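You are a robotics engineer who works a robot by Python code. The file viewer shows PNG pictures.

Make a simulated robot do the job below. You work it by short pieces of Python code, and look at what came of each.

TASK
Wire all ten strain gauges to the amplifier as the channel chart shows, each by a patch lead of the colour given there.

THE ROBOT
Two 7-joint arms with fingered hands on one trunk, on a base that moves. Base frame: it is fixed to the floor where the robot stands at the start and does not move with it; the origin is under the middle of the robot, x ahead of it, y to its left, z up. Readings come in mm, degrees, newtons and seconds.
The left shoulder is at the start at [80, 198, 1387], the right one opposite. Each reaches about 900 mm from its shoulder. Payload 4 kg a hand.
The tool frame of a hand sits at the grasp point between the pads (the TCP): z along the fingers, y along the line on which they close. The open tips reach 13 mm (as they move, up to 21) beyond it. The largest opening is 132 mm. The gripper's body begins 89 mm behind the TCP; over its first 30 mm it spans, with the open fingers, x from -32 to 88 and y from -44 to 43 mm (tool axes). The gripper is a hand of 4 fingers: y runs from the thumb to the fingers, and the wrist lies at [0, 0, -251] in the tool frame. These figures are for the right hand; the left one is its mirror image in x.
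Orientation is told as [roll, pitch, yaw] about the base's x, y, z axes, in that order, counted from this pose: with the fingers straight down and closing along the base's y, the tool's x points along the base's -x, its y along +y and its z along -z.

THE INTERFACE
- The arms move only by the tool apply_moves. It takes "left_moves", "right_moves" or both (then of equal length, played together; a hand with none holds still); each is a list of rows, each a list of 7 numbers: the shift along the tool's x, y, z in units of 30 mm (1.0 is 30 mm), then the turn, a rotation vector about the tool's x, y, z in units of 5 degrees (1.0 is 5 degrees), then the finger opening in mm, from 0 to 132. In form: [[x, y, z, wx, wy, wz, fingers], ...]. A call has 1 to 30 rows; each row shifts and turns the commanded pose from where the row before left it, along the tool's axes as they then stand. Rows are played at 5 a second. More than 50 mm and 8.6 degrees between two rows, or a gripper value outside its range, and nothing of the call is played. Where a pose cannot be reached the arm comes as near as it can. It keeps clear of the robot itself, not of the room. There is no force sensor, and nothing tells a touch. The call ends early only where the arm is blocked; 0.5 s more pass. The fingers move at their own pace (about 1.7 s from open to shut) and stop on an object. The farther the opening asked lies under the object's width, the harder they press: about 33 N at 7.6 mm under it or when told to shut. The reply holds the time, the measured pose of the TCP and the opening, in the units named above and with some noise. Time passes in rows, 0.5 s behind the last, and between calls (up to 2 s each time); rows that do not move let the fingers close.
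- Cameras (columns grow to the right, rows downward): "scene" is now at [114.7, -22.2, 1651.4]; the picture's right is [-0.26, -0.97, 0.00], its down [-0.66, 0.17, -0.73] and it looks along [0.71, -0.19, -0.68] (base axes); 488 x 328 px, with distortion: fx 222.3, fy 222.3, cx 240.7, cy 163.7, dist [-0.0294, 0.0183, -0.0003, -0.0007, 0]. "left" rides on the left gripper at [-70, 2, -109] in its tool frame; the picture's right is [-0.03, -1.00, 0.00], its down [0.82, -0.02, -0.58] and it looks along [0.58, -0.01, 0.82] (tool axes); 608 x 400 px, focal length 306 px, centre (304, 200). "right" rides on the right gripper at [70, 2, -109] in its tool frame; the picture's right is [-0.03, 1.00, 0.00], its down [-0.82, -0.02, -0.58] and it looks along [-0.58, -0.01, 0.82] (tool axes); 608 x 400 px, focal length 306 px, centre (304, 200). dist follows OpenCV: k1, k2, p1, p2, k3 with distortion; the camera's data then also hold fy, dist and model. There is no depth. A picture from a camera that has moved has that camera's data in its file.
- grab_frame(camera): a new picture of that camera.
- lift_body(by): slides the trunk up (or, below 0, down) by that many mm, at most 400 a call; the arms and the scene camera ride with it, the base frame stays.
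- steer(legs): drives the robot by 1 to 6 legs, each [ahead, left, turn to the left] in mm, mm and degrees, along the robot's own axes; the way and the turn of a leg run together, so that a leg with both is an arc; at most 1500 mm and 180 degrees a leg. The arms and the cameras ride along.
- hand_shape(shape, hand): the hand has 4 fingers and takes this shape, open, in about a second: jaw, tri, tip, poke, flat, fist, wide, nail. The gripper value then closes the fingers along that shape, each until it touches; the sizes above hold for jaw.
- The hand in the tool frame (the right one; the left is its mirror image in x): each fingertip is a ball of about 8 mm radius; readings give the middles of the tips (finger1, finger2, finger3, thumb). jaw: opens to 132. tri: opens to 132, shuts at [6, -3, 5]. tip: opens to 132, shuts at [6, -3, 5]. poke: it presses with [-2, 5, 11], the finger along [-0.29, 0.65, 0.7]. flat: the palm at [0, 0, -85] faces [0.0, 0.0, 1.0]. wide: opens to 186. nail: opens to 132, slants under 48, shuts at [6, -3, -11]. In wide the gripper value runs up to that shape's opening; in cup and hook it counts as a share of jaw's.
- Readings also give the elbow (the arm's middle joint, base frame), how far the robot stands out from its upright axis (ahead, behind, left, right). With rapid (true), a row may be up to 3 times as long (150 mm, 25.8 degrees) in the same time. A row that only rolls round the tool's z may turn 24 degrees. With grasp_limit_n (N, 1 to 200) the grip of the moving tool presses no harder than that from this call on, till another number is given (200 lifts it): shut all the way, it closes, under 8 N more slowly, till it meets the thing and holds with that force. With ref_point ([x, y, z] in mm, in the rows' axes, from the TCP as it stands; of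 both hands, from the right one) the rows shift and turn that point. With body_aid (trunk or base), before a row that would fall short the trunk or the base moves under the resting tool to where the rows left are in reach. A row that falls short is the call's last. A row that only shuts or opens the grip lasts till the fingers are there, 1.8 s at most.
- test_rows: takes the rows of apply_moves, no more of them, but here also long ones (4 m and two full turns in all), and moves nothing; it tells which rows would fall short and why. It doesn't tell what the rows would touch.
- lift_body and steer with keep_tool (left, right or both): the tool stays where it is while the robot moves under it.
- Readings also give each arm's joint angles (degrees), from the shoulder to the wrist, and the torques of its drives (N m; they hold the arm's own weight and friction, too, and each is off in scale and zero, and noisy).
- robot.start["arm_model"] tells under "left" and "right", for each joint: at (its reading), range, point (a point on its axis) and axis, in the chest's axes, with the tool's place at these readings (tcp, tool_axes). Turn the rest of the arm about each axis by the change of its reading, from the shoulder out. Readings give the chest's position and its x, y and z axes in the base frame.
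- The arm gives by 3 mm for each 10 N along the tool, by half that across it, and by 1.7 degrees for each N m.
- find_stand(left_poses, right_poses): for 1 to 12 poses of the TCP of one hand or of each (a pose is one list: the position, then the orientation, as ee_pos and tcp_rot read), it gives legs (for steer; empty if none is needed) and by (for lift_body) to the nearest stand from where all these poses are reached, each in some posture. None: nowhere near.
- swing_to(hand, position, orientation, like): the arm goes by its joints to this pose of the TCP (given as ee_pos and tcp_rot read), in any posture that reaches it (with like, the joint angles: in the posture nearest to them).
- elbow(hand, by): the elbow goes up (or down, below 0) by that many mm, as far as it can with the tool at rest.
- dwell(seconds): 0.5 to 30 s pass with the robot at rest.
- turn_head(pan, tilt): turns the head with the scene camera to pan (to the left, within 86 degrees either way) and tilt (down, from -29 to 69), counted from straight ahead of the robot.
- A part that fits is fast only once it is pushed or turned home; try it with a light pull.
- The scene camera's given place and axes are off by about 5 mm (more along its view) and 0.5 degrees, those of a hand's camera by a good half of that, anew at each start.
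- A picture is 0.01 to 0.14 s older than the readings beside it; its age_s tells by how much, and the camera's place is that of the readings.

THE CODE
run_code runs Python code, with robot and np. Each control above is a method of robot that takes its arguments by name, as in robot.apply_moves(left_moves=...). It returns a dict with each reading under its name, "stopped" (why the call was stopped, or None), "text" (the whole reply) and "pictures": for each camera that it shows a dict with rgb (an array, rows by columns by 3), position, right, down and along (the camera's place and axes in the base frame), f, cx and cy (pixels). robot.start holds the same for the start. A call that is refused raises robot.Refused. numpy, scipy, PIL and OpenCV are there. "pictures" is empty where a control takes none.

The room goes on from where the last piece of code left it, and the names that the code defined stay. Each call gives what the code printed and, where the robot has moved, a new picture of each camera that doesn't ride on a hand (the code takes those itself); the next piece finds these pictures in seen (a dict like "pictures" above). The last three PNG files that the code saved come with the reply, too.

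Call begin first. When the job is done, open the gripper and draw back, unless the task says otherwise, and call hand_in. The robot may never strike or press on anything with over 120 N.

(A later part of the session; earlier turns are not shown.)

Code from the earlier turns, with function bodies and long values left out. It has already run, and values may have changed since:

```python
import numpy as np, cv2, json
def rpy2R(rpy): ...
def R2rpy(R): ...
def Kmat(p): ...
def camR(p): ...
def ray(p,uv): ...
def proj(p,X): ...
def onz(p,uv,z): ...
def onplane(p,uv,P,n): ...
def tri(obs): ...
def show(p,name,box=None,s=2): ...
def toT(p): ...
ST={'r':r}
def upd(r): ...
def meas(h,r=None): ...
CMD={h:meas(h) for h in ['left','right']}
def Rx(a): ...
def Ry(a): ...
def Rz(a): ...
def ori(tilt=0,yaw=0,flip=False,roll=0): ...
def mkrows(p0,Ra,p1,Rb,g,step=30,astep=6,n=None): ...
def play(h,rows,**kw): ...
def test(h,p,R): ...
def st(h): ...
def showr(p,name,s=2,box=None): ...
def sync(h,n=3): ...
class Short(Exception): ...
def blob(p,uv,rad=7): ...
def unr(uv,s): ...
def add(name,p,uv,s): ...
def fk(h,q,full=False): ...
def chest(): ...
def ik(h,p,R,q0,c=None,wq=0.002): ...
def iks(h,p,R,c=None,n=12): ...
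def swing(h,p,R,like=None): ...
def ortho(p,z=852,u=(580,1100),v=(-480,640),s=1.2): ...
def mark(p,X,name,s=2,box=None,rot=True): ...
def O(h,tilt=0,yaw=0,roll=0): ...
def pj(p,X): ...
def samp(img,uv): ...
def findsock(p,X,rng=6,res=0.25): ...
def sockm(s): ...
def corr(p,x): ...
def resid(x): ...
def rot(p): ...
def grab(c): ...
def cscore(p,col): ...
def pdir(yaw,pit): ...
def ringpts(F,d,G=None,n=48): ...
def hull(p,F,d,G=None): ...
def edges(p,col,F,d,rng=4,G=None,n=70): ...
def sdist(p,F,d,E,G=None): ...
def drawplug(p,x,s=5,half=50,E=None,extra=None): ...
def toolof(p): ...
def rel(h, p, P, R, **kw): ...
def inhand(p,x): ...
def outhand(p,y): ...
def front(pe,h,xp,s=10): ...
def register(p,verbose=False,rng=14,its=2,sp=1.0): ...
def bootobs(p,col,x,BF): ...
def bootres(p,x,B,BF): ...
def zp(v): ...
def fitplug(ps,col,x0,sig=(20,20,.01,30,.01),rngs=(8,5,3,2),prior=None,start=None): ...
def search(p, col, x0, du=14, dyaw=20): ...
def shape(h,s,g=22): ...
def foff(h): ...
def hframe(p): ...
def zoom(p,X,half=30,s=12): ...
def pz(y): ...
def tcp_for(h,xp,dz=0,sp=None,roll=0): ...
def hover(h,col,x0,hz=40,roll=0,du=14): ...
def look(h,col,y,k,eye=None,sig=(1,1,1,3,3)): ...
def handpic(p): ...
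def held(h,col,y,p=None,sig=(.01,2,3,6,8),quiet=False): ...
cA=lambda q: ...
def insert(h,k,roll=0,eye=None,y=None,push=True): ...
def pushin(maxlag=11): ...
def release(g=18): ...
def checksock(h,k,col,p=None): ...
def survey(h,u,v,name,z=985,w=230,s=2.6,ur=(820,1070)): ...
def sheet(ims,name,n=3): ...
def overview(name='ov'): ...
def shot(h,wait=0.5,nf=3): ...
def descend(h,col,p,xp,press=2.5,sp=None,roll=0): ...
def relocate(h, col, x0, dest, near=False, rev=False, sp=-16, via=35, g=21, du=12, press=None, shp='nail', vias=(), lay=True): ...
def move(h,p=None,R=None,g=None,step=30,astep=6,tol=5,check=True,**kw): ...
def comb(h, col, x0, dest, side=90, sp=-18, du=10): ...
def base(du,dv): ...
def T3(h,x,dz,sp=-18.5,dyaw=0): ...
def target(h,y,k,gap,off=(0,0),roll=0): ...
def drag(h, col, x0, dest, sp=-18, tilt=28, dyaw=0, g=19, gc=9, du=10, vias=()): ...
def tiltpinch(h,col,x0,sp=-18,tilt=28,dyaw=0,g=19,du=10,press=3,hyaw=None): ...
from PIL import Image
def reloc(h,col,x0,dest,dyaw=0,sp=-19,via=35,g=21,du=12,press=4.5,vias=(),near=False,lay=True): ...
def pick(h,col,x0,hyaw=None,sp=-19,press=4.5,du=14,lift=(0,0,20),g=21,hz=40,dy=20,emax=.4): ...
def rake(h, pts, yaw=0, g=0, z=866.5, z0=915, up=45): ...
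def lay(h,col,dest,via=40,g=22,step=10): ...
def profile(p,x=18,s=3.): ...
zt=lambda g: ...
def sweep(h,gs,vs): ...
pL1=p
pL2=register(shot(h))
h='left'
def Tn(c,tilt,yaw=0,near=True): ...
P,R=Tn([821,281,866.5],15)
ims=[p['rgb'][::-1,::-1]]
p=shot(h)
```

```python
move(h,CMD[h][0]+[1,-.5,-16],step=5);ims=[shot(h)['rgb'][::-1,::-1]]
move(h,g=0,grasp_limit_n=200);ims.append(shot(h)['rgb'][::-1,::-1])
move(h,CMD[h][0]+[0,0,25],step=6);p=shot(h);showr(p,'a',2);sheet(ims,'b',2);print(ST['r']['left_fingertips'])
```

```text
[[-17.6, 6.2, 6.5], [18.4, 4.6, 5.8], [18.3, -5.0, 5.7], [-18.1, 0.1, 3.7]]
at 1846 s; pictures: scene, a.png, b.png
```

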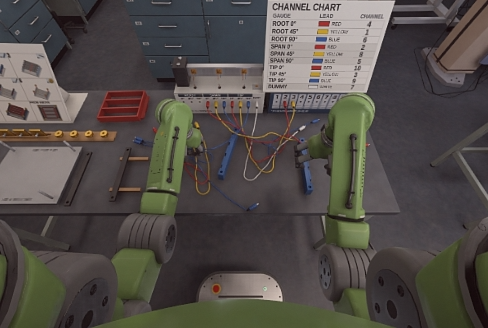

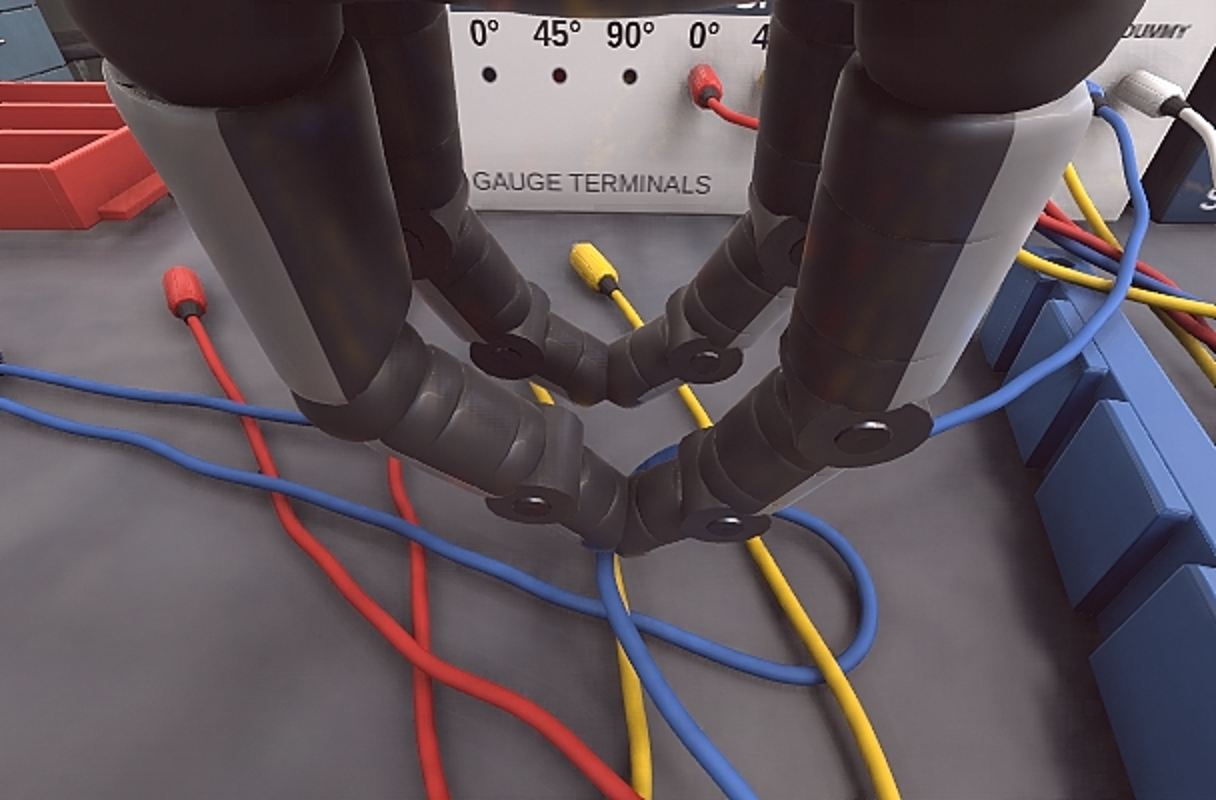

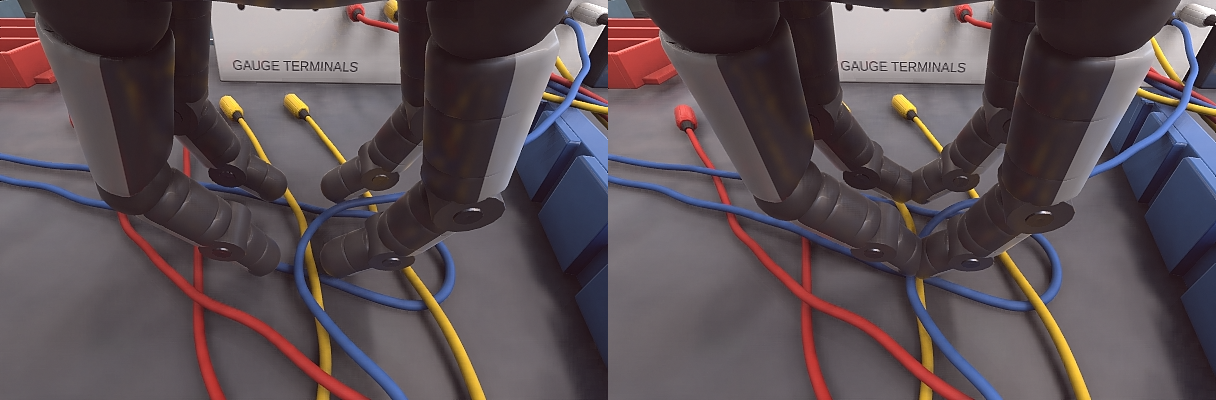

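```python
move(h,*Tn([835,270,960],25),step=8,astep=3);ims=[shot(h)['rgb'][::-1,::-1]];overview('ov1')
move(h,*Tn([860,250,1040],40),step=8,astep=3);upd(robot.dwell(seconds=.7));ims.append(shot(h)['rgb'][::-1,::-1]);sheet(ims,'a',2);overview('ov2')
```

```text
at 1853 s; pictures: scene, ov1.png, a.png, ov2.png
```

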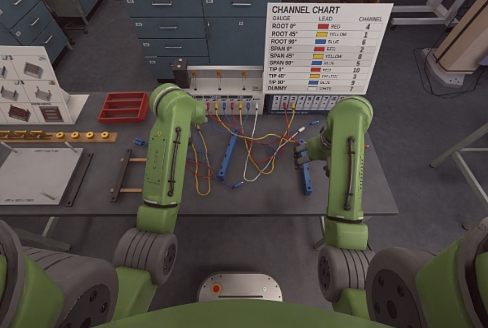

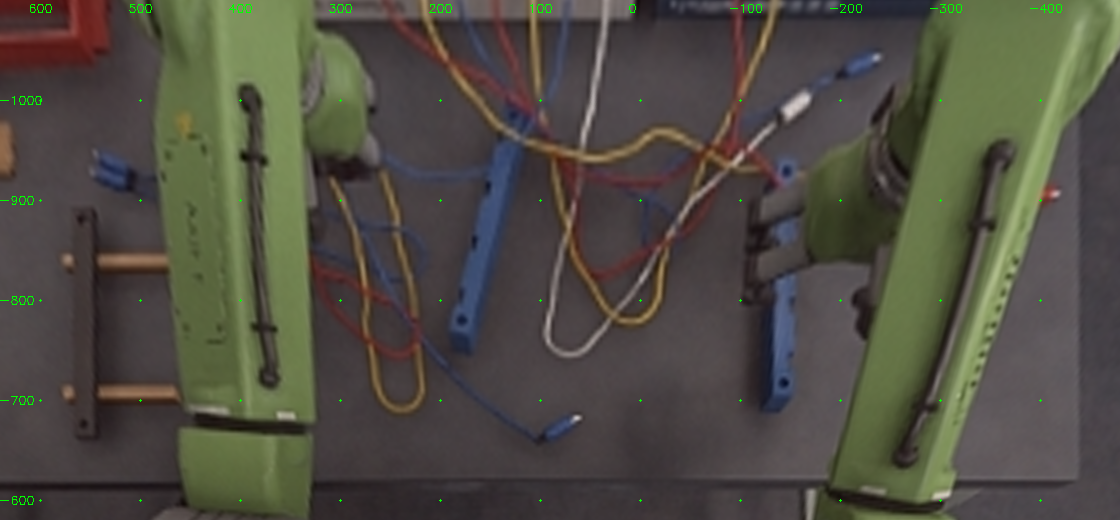

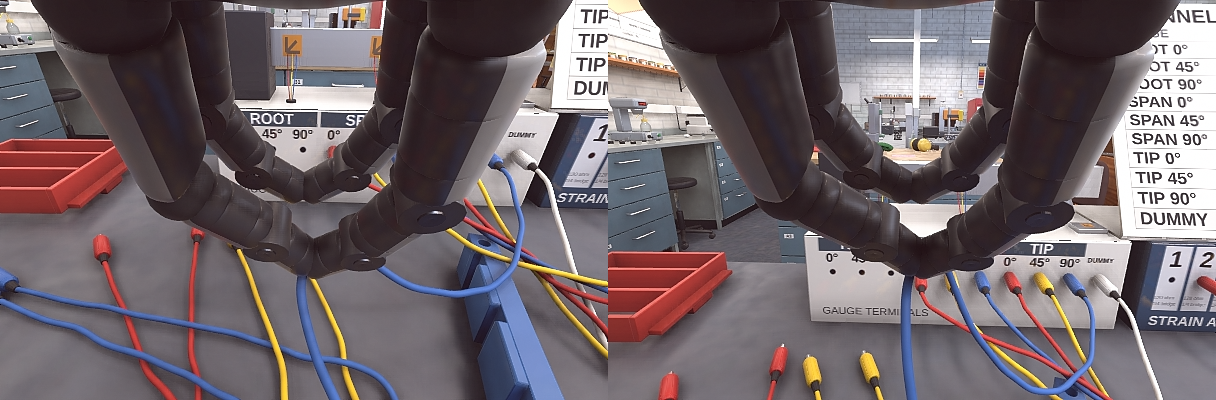

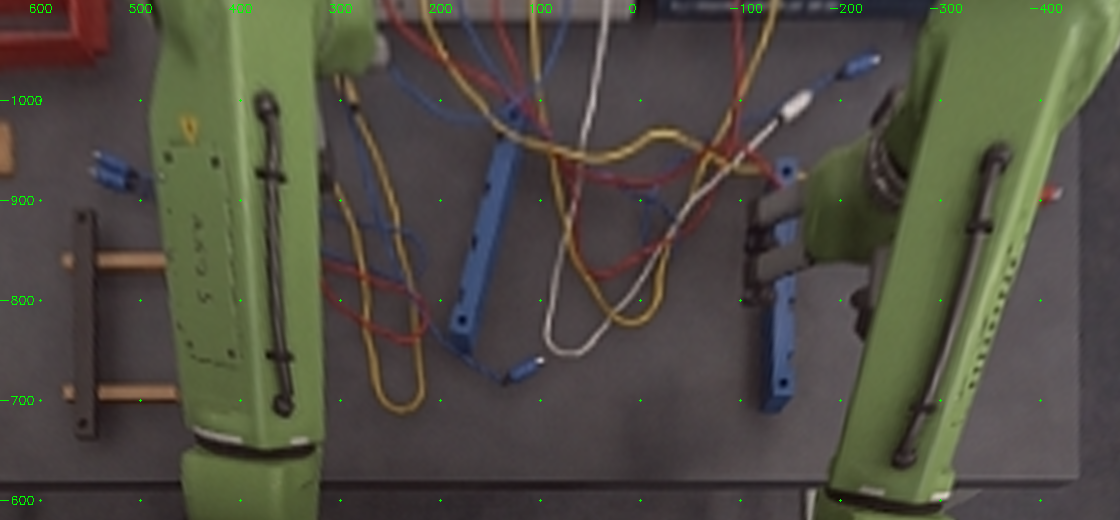

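```python
def scn(name,box=(120,60,330,230),s=4):
    p=grab('scene');im=p['rgb'][box[1]:box[3],box[0]:box[2]]
    Image.fromarray(cv2.resize(im,None,fx=s,fy=s,interpolation=cv2.INTER_CUBIC)).save(name+'.png');return p
move(h,*Tn([885,245,1100],48),step=6,astep=3);upd(robot.dwell(seconds=.7));scn('s1')
move(h,*Tn([905,215,1145],55),step=6,astep=3);upd(robot.dwell(seconds=1));scn('s2');showr(shot(h),'a',1)
```

```text
at 1861 s; pictures: scene, s1.png, s2.png, a.png
```

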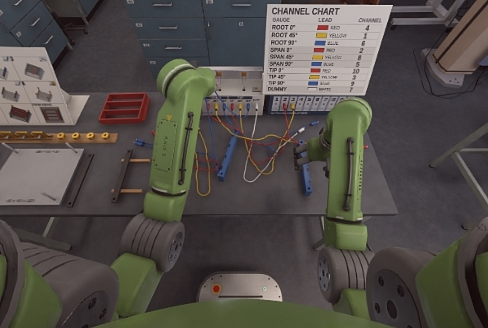

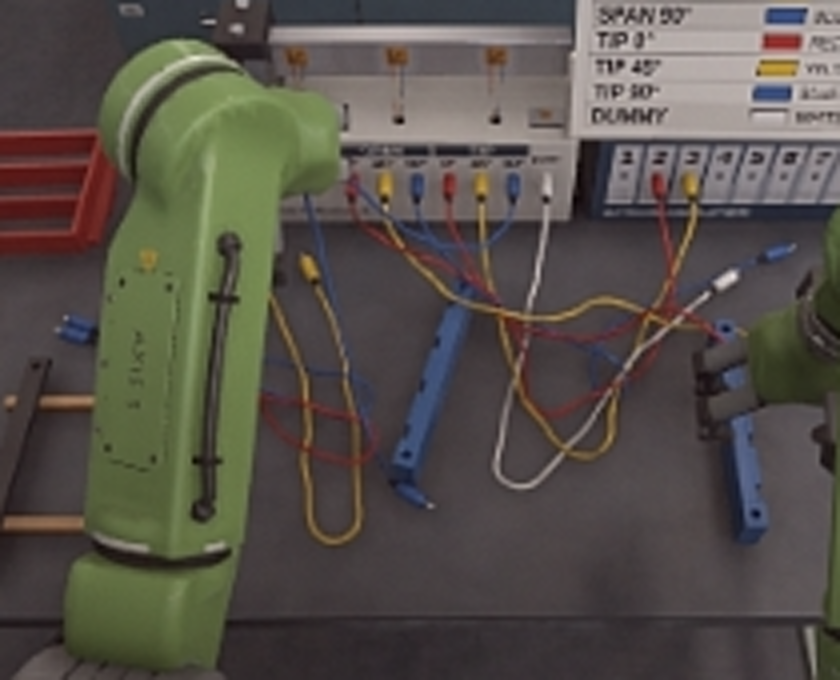

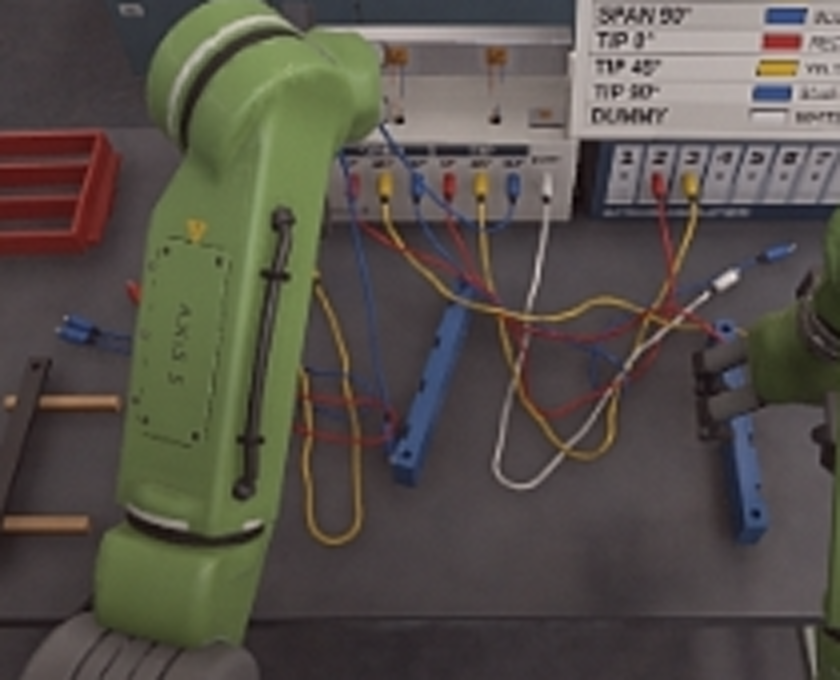

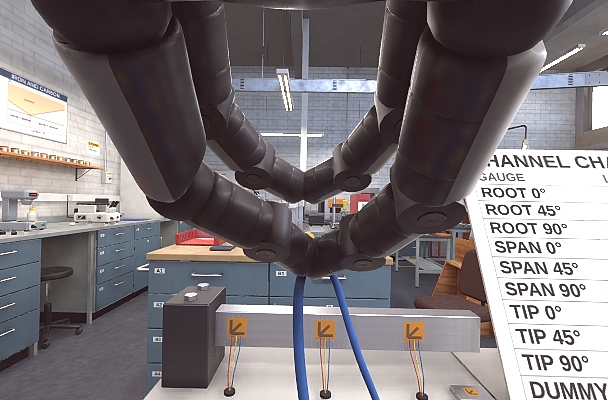

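```python
move(h,*Tn([930,205,1162],57),step=4,astep=3);upd(robot.dwell(seconds=.7));scn('s1')
move(h,*Tn([955,200,1180],58),step=4,astep=3);upd(robot.dwell(seconds=1));scn('s2')
```

```text
at 1868 s; pictures: scene, s1.png, s2.png
```

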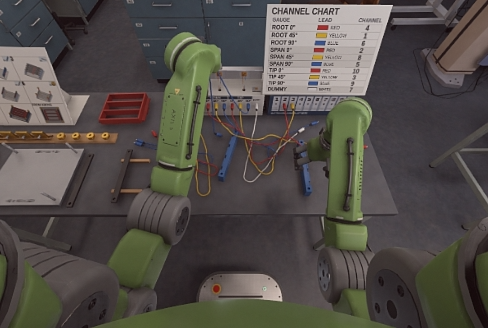

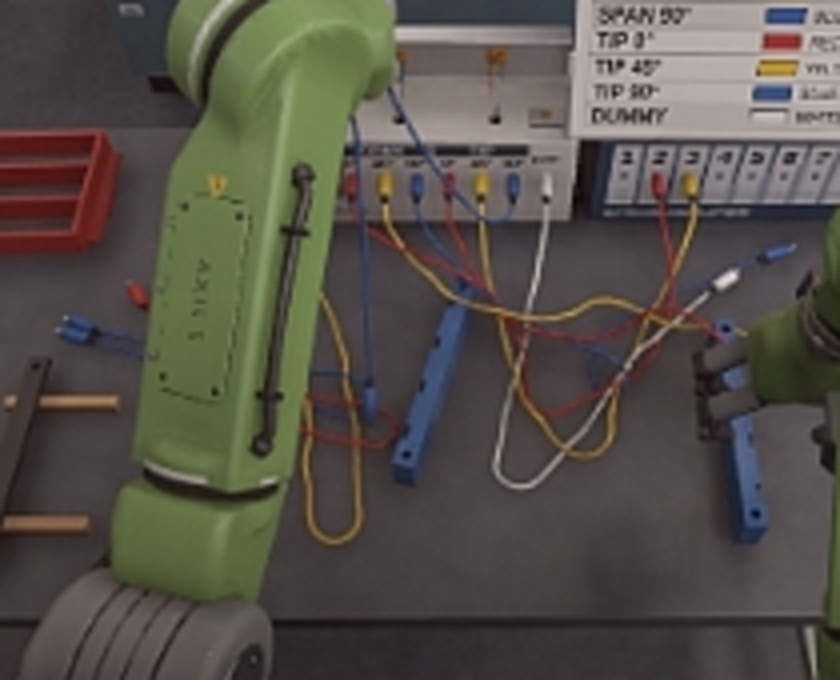

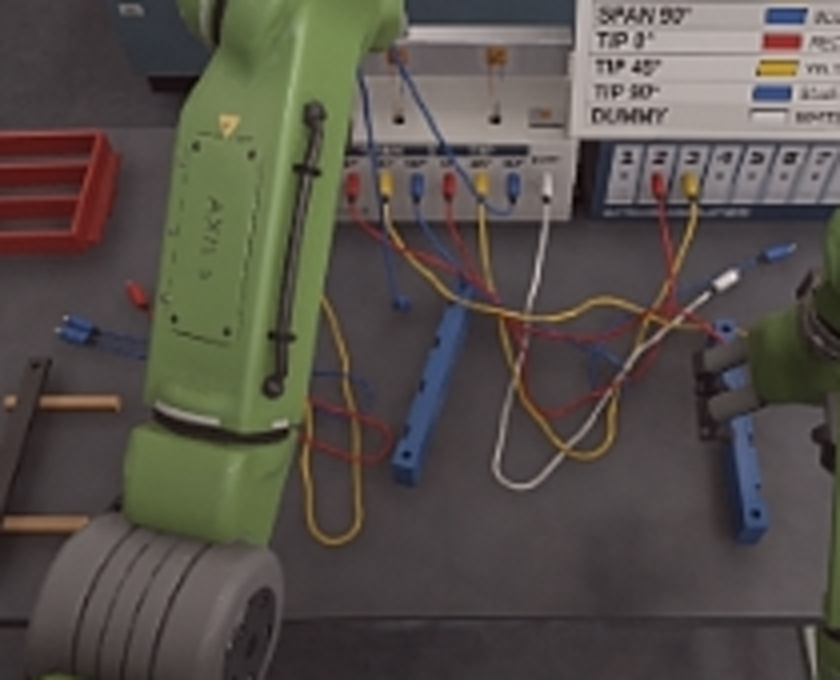

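```python
move('right',[800,20,990],O('right',20,50),g=132);pr=register(shot('right'));showr(pr,'a',2);print(pr['nreg'],pr['position'])
ps=scn('s1')
```

```text
12 [ 736.33  -55.63 1069.81]
at 1873 s; pictures: scene, a.png, s1.png
```

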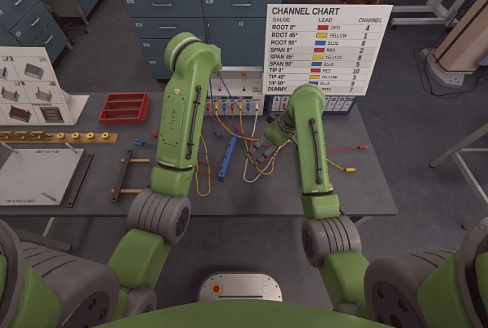

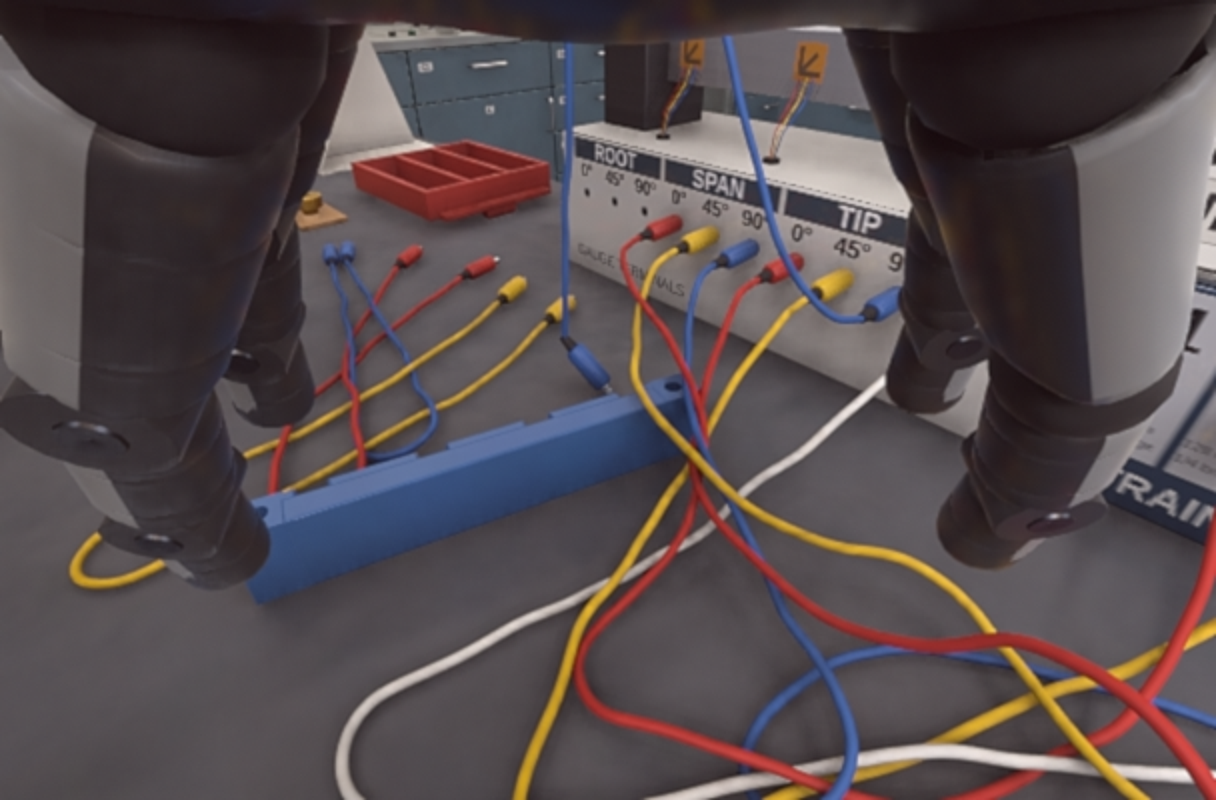

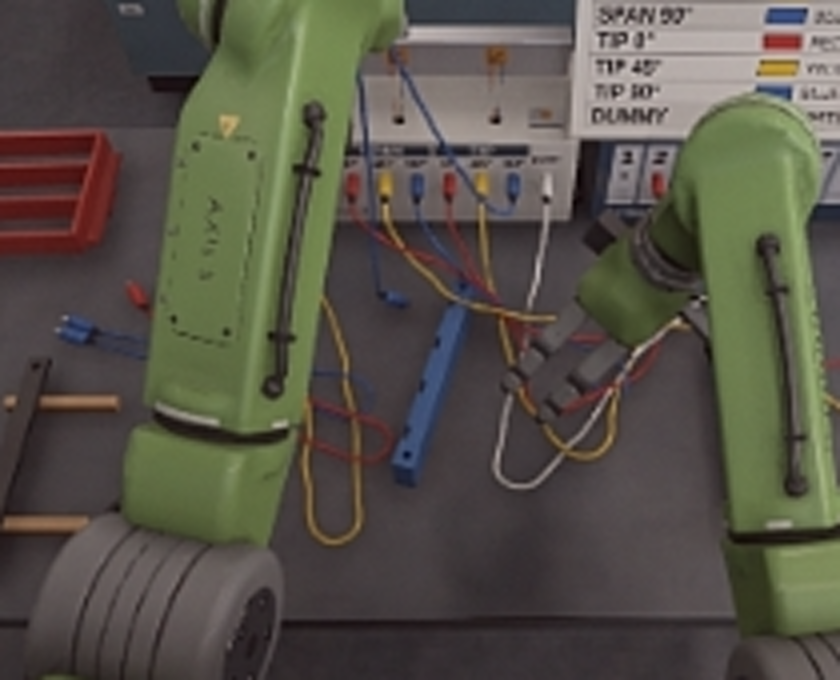

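```python
move('right',[780,-190,1010],O('right',22,40))
move(h,*Tn([940,170,1203],60),step=4,astep=3);upd(robot.dwell(seconds=.7));ims=[shot('right')['rgb'][::-1,::-1]]
move(h,*Tn([935,110,1210],60),step=4,astep=3);upd(robot.dwell(seconds=.7));ims.append(shot('right')['rgb'][::-1,::-1])
move(h,*Tn([935,40,1210],60),step=4,astep=3);upd(robot.dwell(seconds=.7));showr(shot('right'),'a',2);sheet(ims,'b',2)
```

```text
at 1895 s; pictures: scene, a.png, b.png
```

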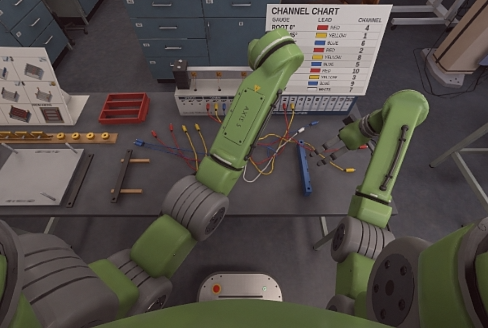

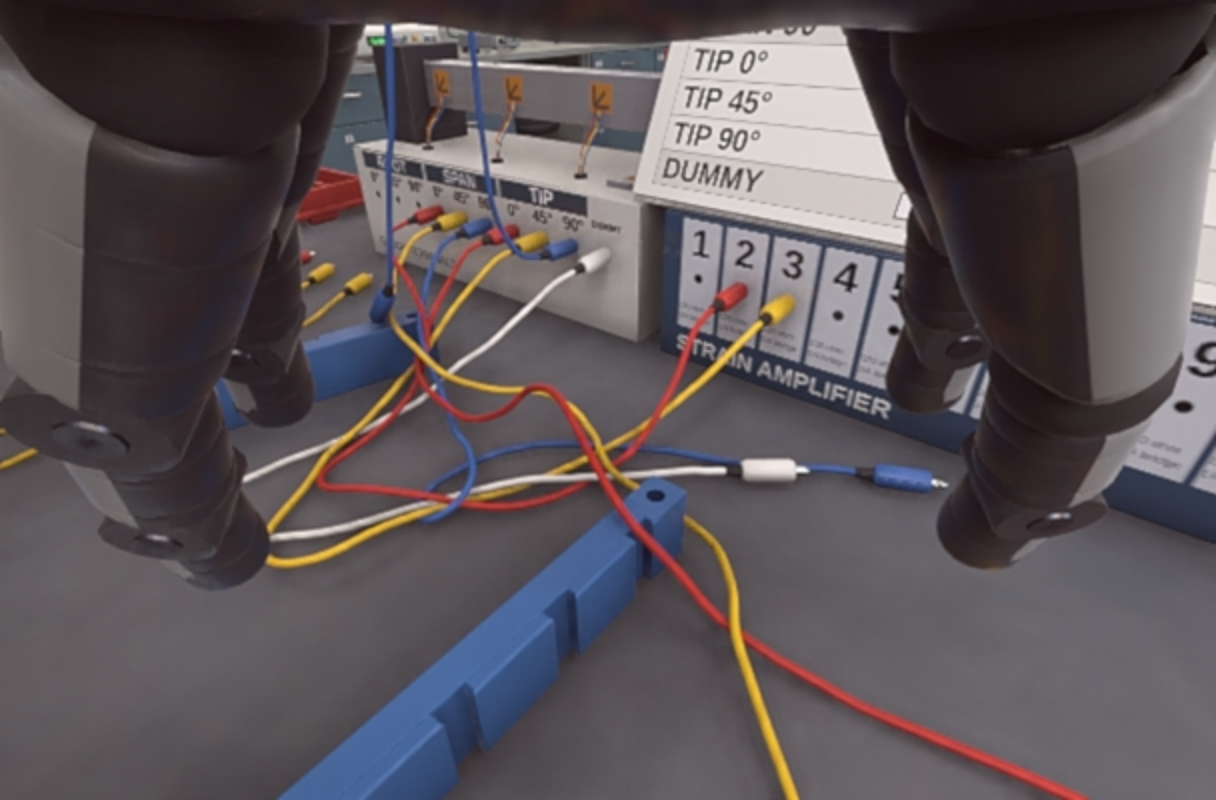

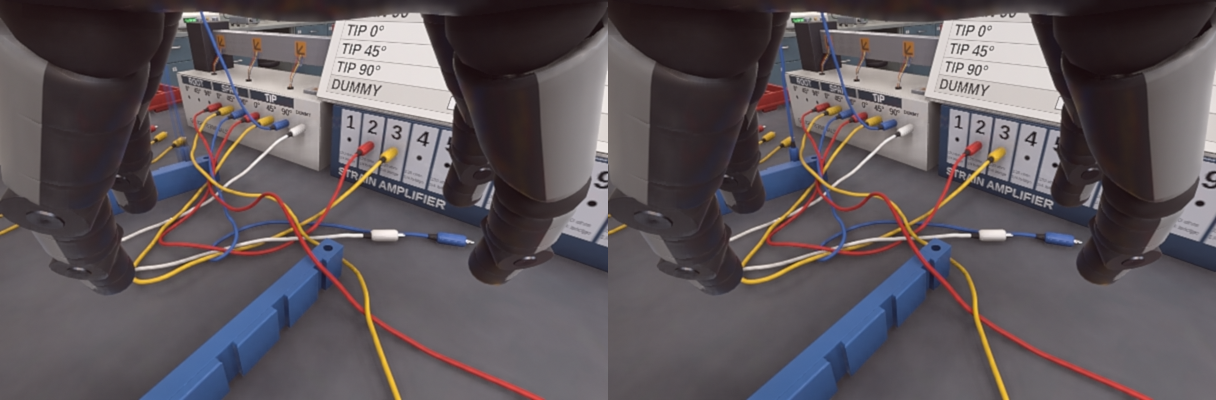

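```python
def ray(p,px,py,s=2):
    # pixel of the shown (180-degree turned, s times enlarged) hand picture
    x=607-px/s+.5-.5/s;y_=399-py/s+.5-.5/s
    d=p['along']+p['right']*(x-p['cx'])/p['f']+p['down']*(y_-p['cy'])/p['f'];return p['position'],d/np.linalg.norm(d)
pr=register(shot('right'));o,d=ray(pr,388,290);print([ (o+d*(z-o[2])/d[2]).round() for z in (890,905,920,935)])
move(h,*Tn([950,-15,1210],60),step=4,astep=3);upd(robot.dwell(seconds=2));pr=register(shot('right'));showr(pr,'a',2);scn('s1',(150,60,360,230))
```

```text
[array([961., 182., 890.]), array([941., 149., 905.]), array([921., 116., 920.]), array([901.,  82., 935.])]
at 1901 s; pictures: scene, a.png, s1.png
```

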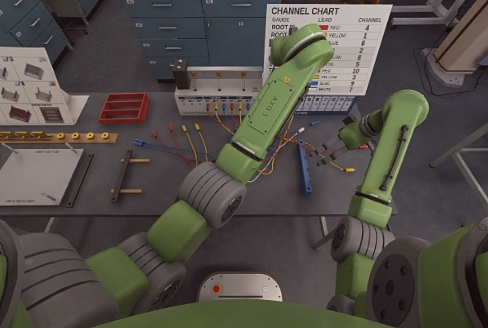

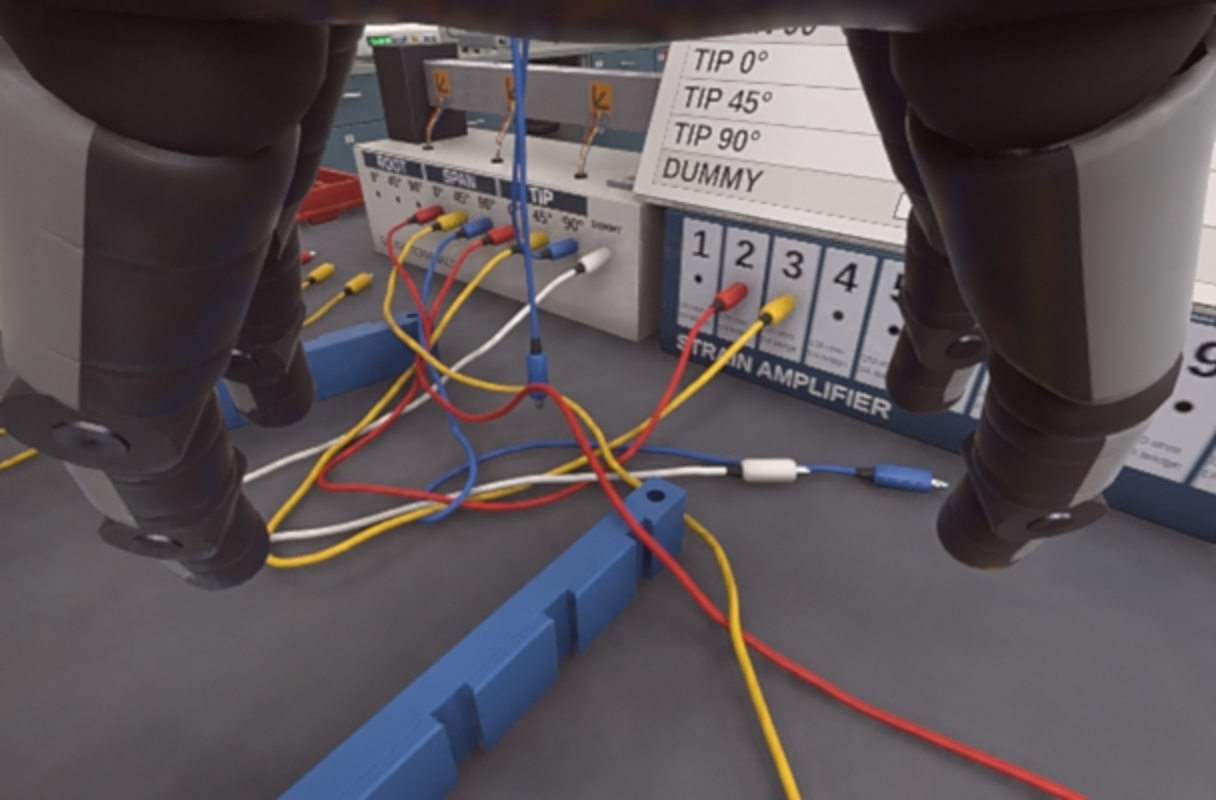

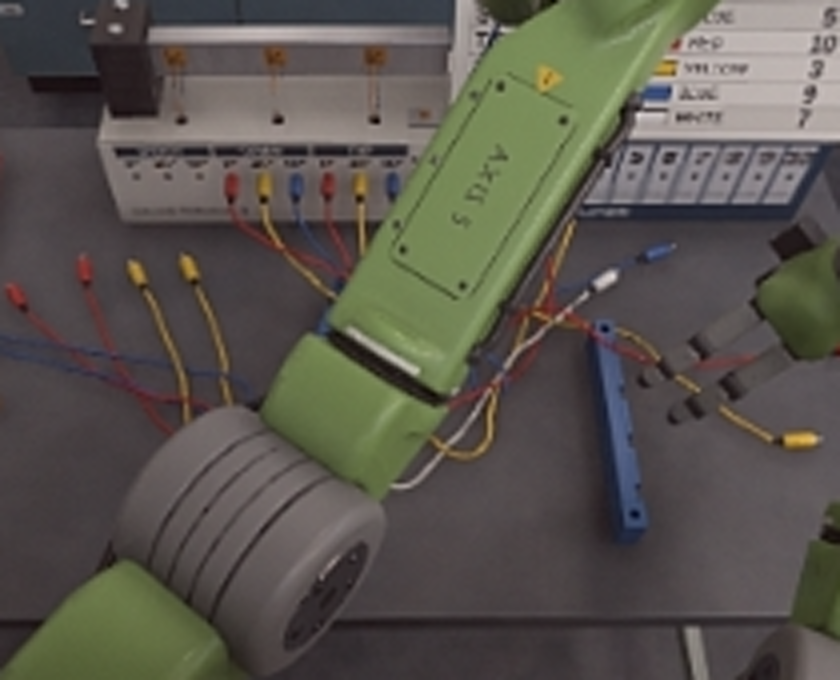

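```python
o,d=ray(pr,540,405);print([ (o+d*(z-o[2])/d[2]).round() for z in (852,860,870,880,890)])
move(h,*Tn([1015,-40,1212],62),step=4,astep=3);upd(robot.dwell(seconds=3));pr=register(shot('right'));showr(pr,'a',2)
```

```text
[array([952.,   5., 852.]), array([943.,  -4., 860.]), array([933., -15., 870.]), array([922., -26., 880.]), array([911., -37., 890.])]
at 1911 s; pictures: scene, a.png
```

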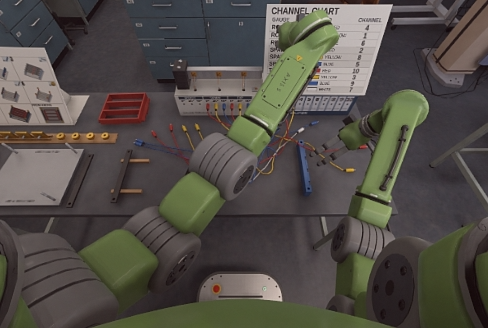

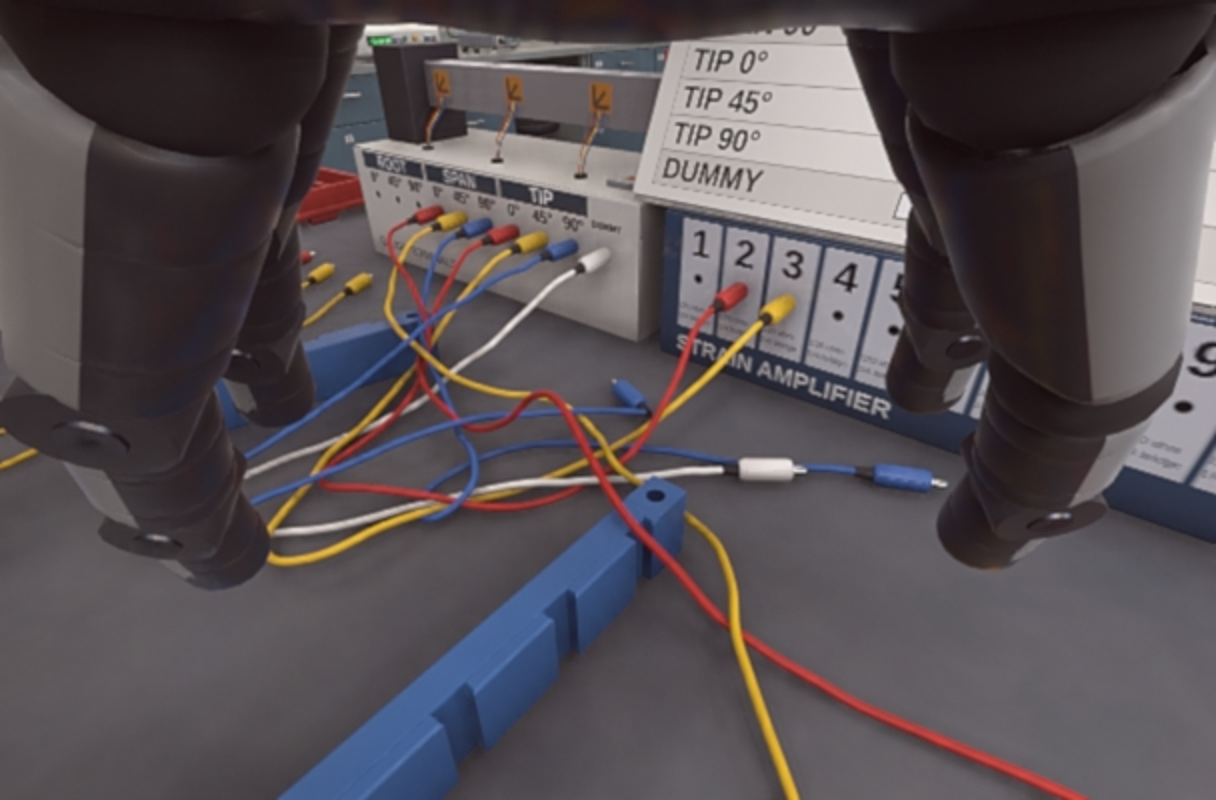

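```python
move('left',*Tn([880,150,1150],50),g=60,step=25)
move('left',[760,380,1030],O('left',18),step=25)
move('right',[780,-100,1000],O('right',10,0))
base(150,-50)
h='right';move(h,[915,30,985],O(h,0),g=132);p=register(shot(h))
show(ortho(p,857,(850,1070),(-140,200),3.2),'sv',s=1)
for k,c in (('g9','B'),('g10','W'),('g8','Y')): checksock(h,k,c,p)
move(h,[900,-150,1000],O(h,10),g=132);overview()
```

```text
chest [ 414.54   54.45 1330.  ]
g9 B face-socket [-0.73  0.03 -0.  ] [-0.4 -1.5] 0.18 58 47
g10 W face-socket [-1.15 -0.25  0.  ] [-0.1  1.7] 0.17 50 47
g8 Y face-socket [-0.89  0.09 -0.  ] [0.5 0.2] 0.09 59 47
at 1929 s; pictures: scene, sv.png, ov.png
```

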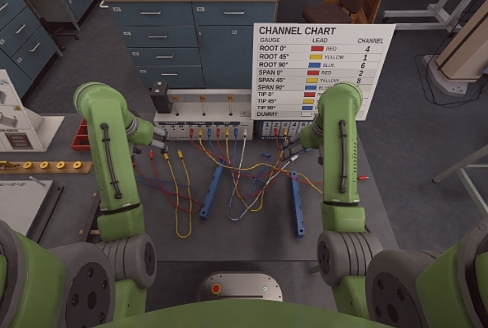

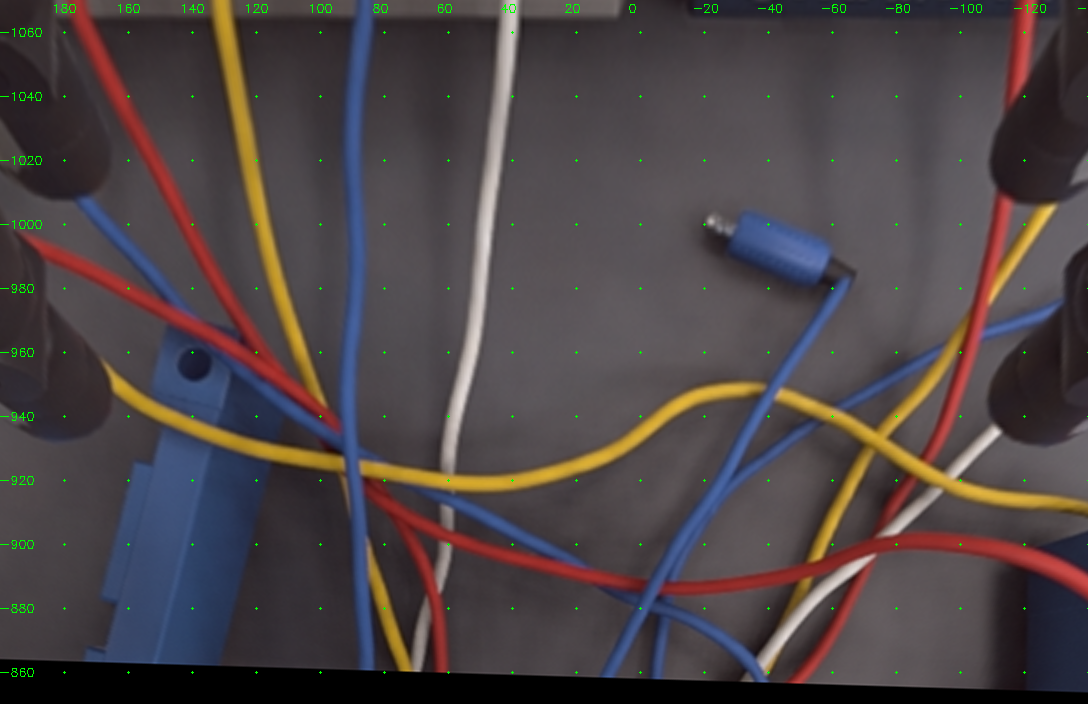

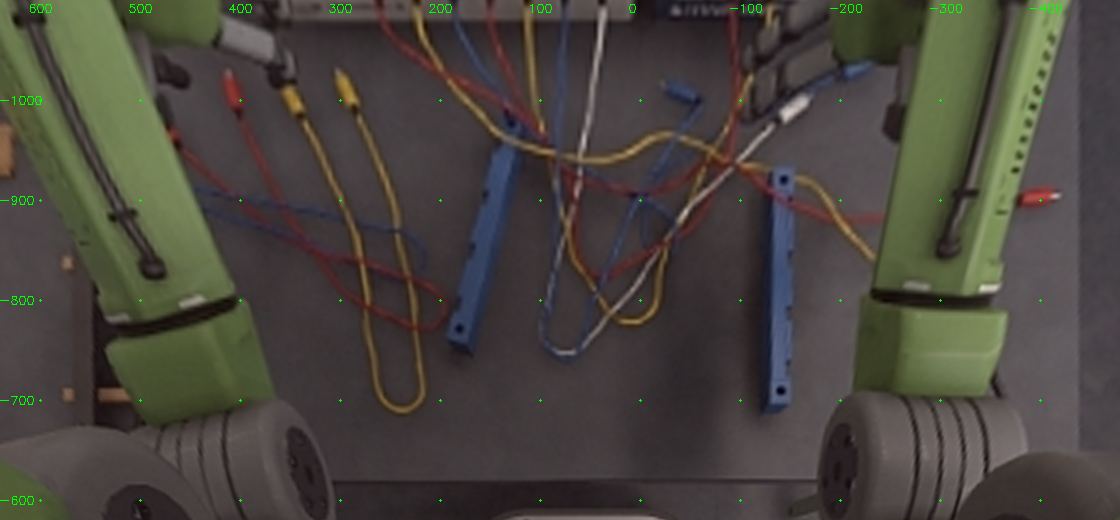

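```python
base(-70,0)
move(h,[835,-20,985],O(h,6),g=132);pA=register(shot(h))
move(h,[945,-20,985],O(h,0));pB=register(shot(h));print(pA['nreg'],pB['nreg'],pA['position'],pB['position'])
ims=[]
for z in (860,870,880):
    ims.append(np.vstack([ortho(pA,z,(870,1010),(-100,50),3.6),ortho(pB,z,(870,1010),(-100,50),3.6)]))
Image.fromarray(np.hstack(ims).astype(np.uint8)).save('cmp.png')
```

```text
chest [ 345.06   55.03 1328.6 ]
62 47 [ 758.44  -16.48 1085.81] [ 878.13  -18.1  1094.68]
at 1936 s; pictures: scene, cmp.png
```

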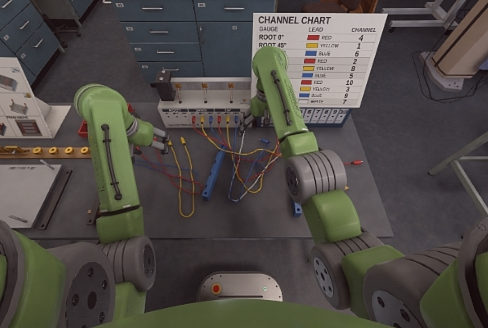

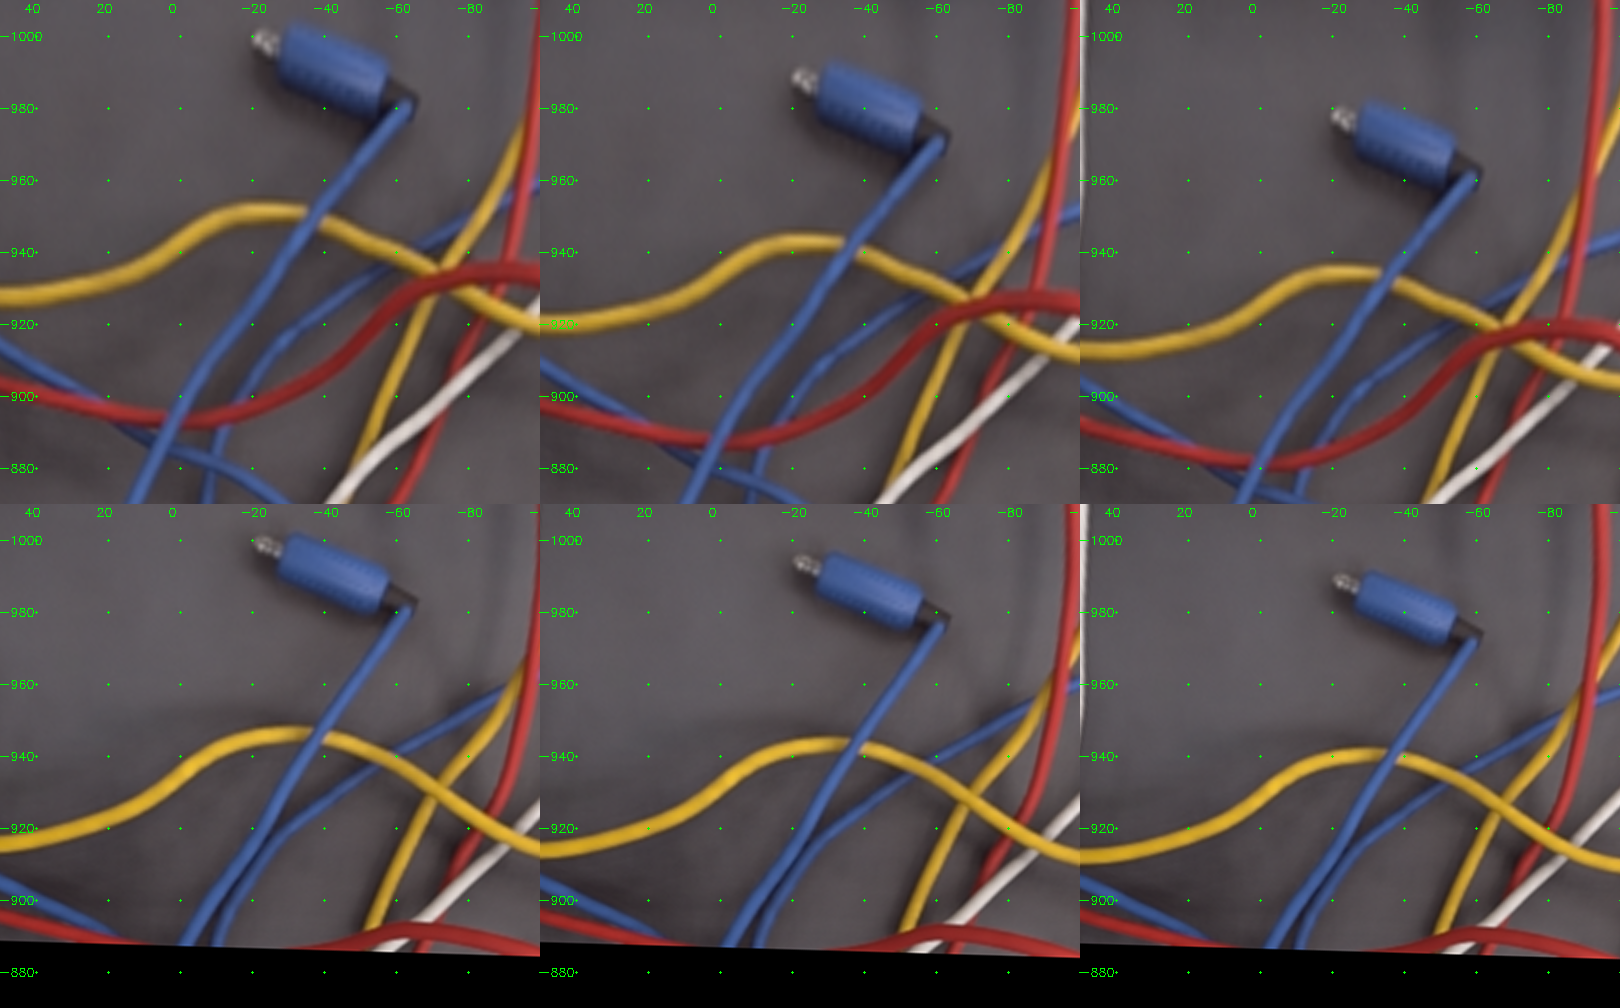

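```python
P,R=Tn([926,-27.5,874.5],-8,-30,near=False)
move(h,P+[0,0,60],R,g=14,step=15);p=register(shot(h));rel(h,p,P+[0,0,18],R,step=8)
ims=[shot(h)['rgb'][::-1,::-1]]
move(h,CMD[h][0]+[0,0,-18],step=5);ims.append(shot(h)['rgb'][::-1,::-1])
move(h,g=0,grasp_limit_n=200);ims.append(shot(h)['rgb'][::-1,::-1])
move(h,CMD[h][0]+[0,0,30],step=6);ims.append(shot(h)['rgb'][::-1,::-1]);sheet(ims,'a',2);print(ST['r']['right_fingertips'])
```

```text
[[17.9, 5.8, -9.8], [-17.9, 4.6, -11.6], [-17.8, -4.6, -11.7], [19.3, -4.9, -9.9]]
at 1949 s; pictures: scene, a.png
```

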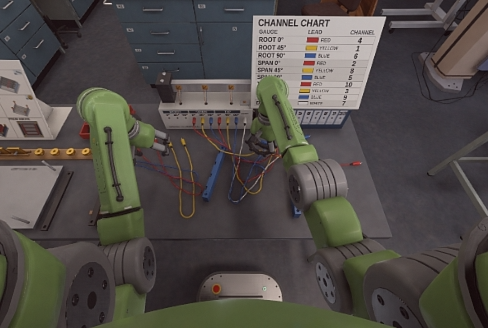

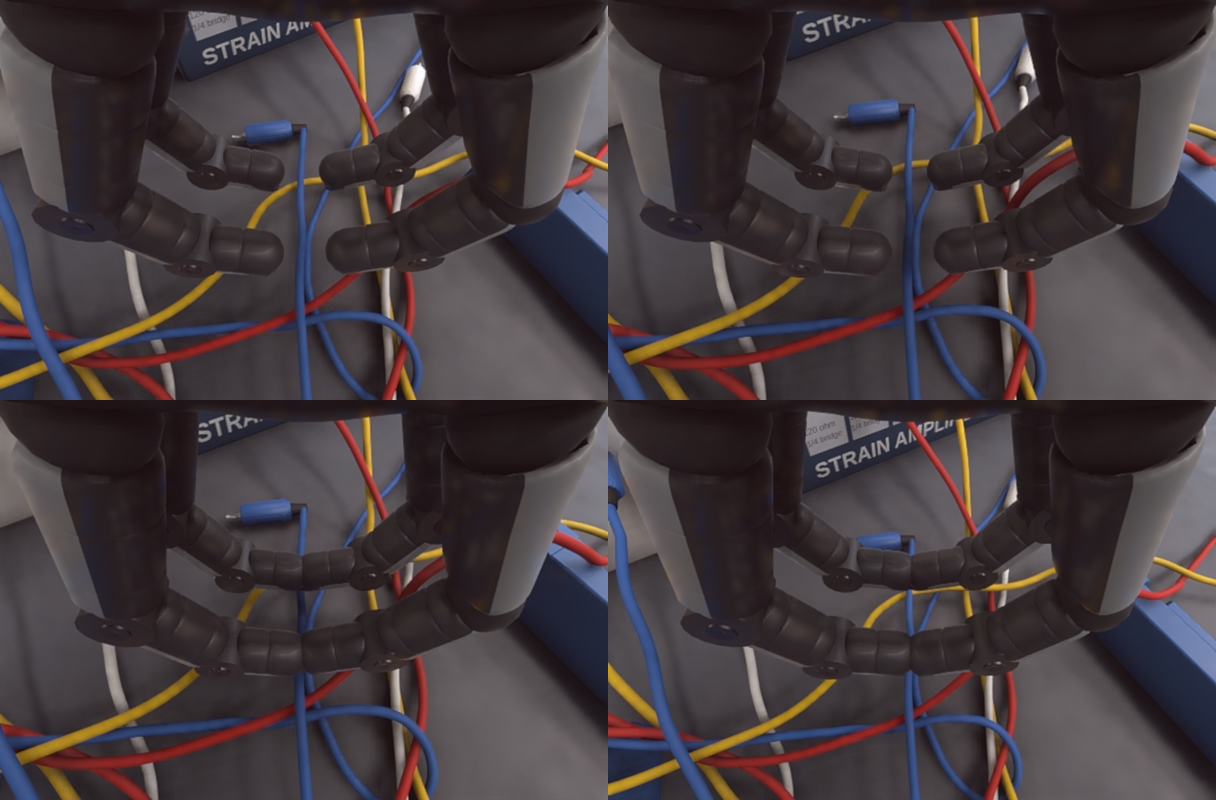

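```python
move(h,CMD[h][0]+[0,0,25],step=10);shape(h,'jaw',14)
p=register(shot(h));rel(h,p,P+[0,0,18],R,step=8)
ims=[shot(h)['rgb'][::-1,::-1]]
move(h,CMD[h][0]+[0,0,-18],step=5);ims.append(shot(h)['rgb'][::-1,::-1])
move(h,g=0,grasp_limit_n=200);ims.append(shot(h)['rgb'][::-1,::-1])
move(h,CMD[h][0]+[0,0,30],step=6);ims.append(shot(h)['rgb'][::-1,::-1]);sheet(ims,'a',2);print(ST['r']['right_fingertips'])
```

```text
[[18.0, 6.3, 6.8], [-17.7, 3.7, 5.6], [-17.9, -3.4, 5.0], [17.9, -3.2, 5.8]]
at 1968 s; pictures: scene, a.png
```

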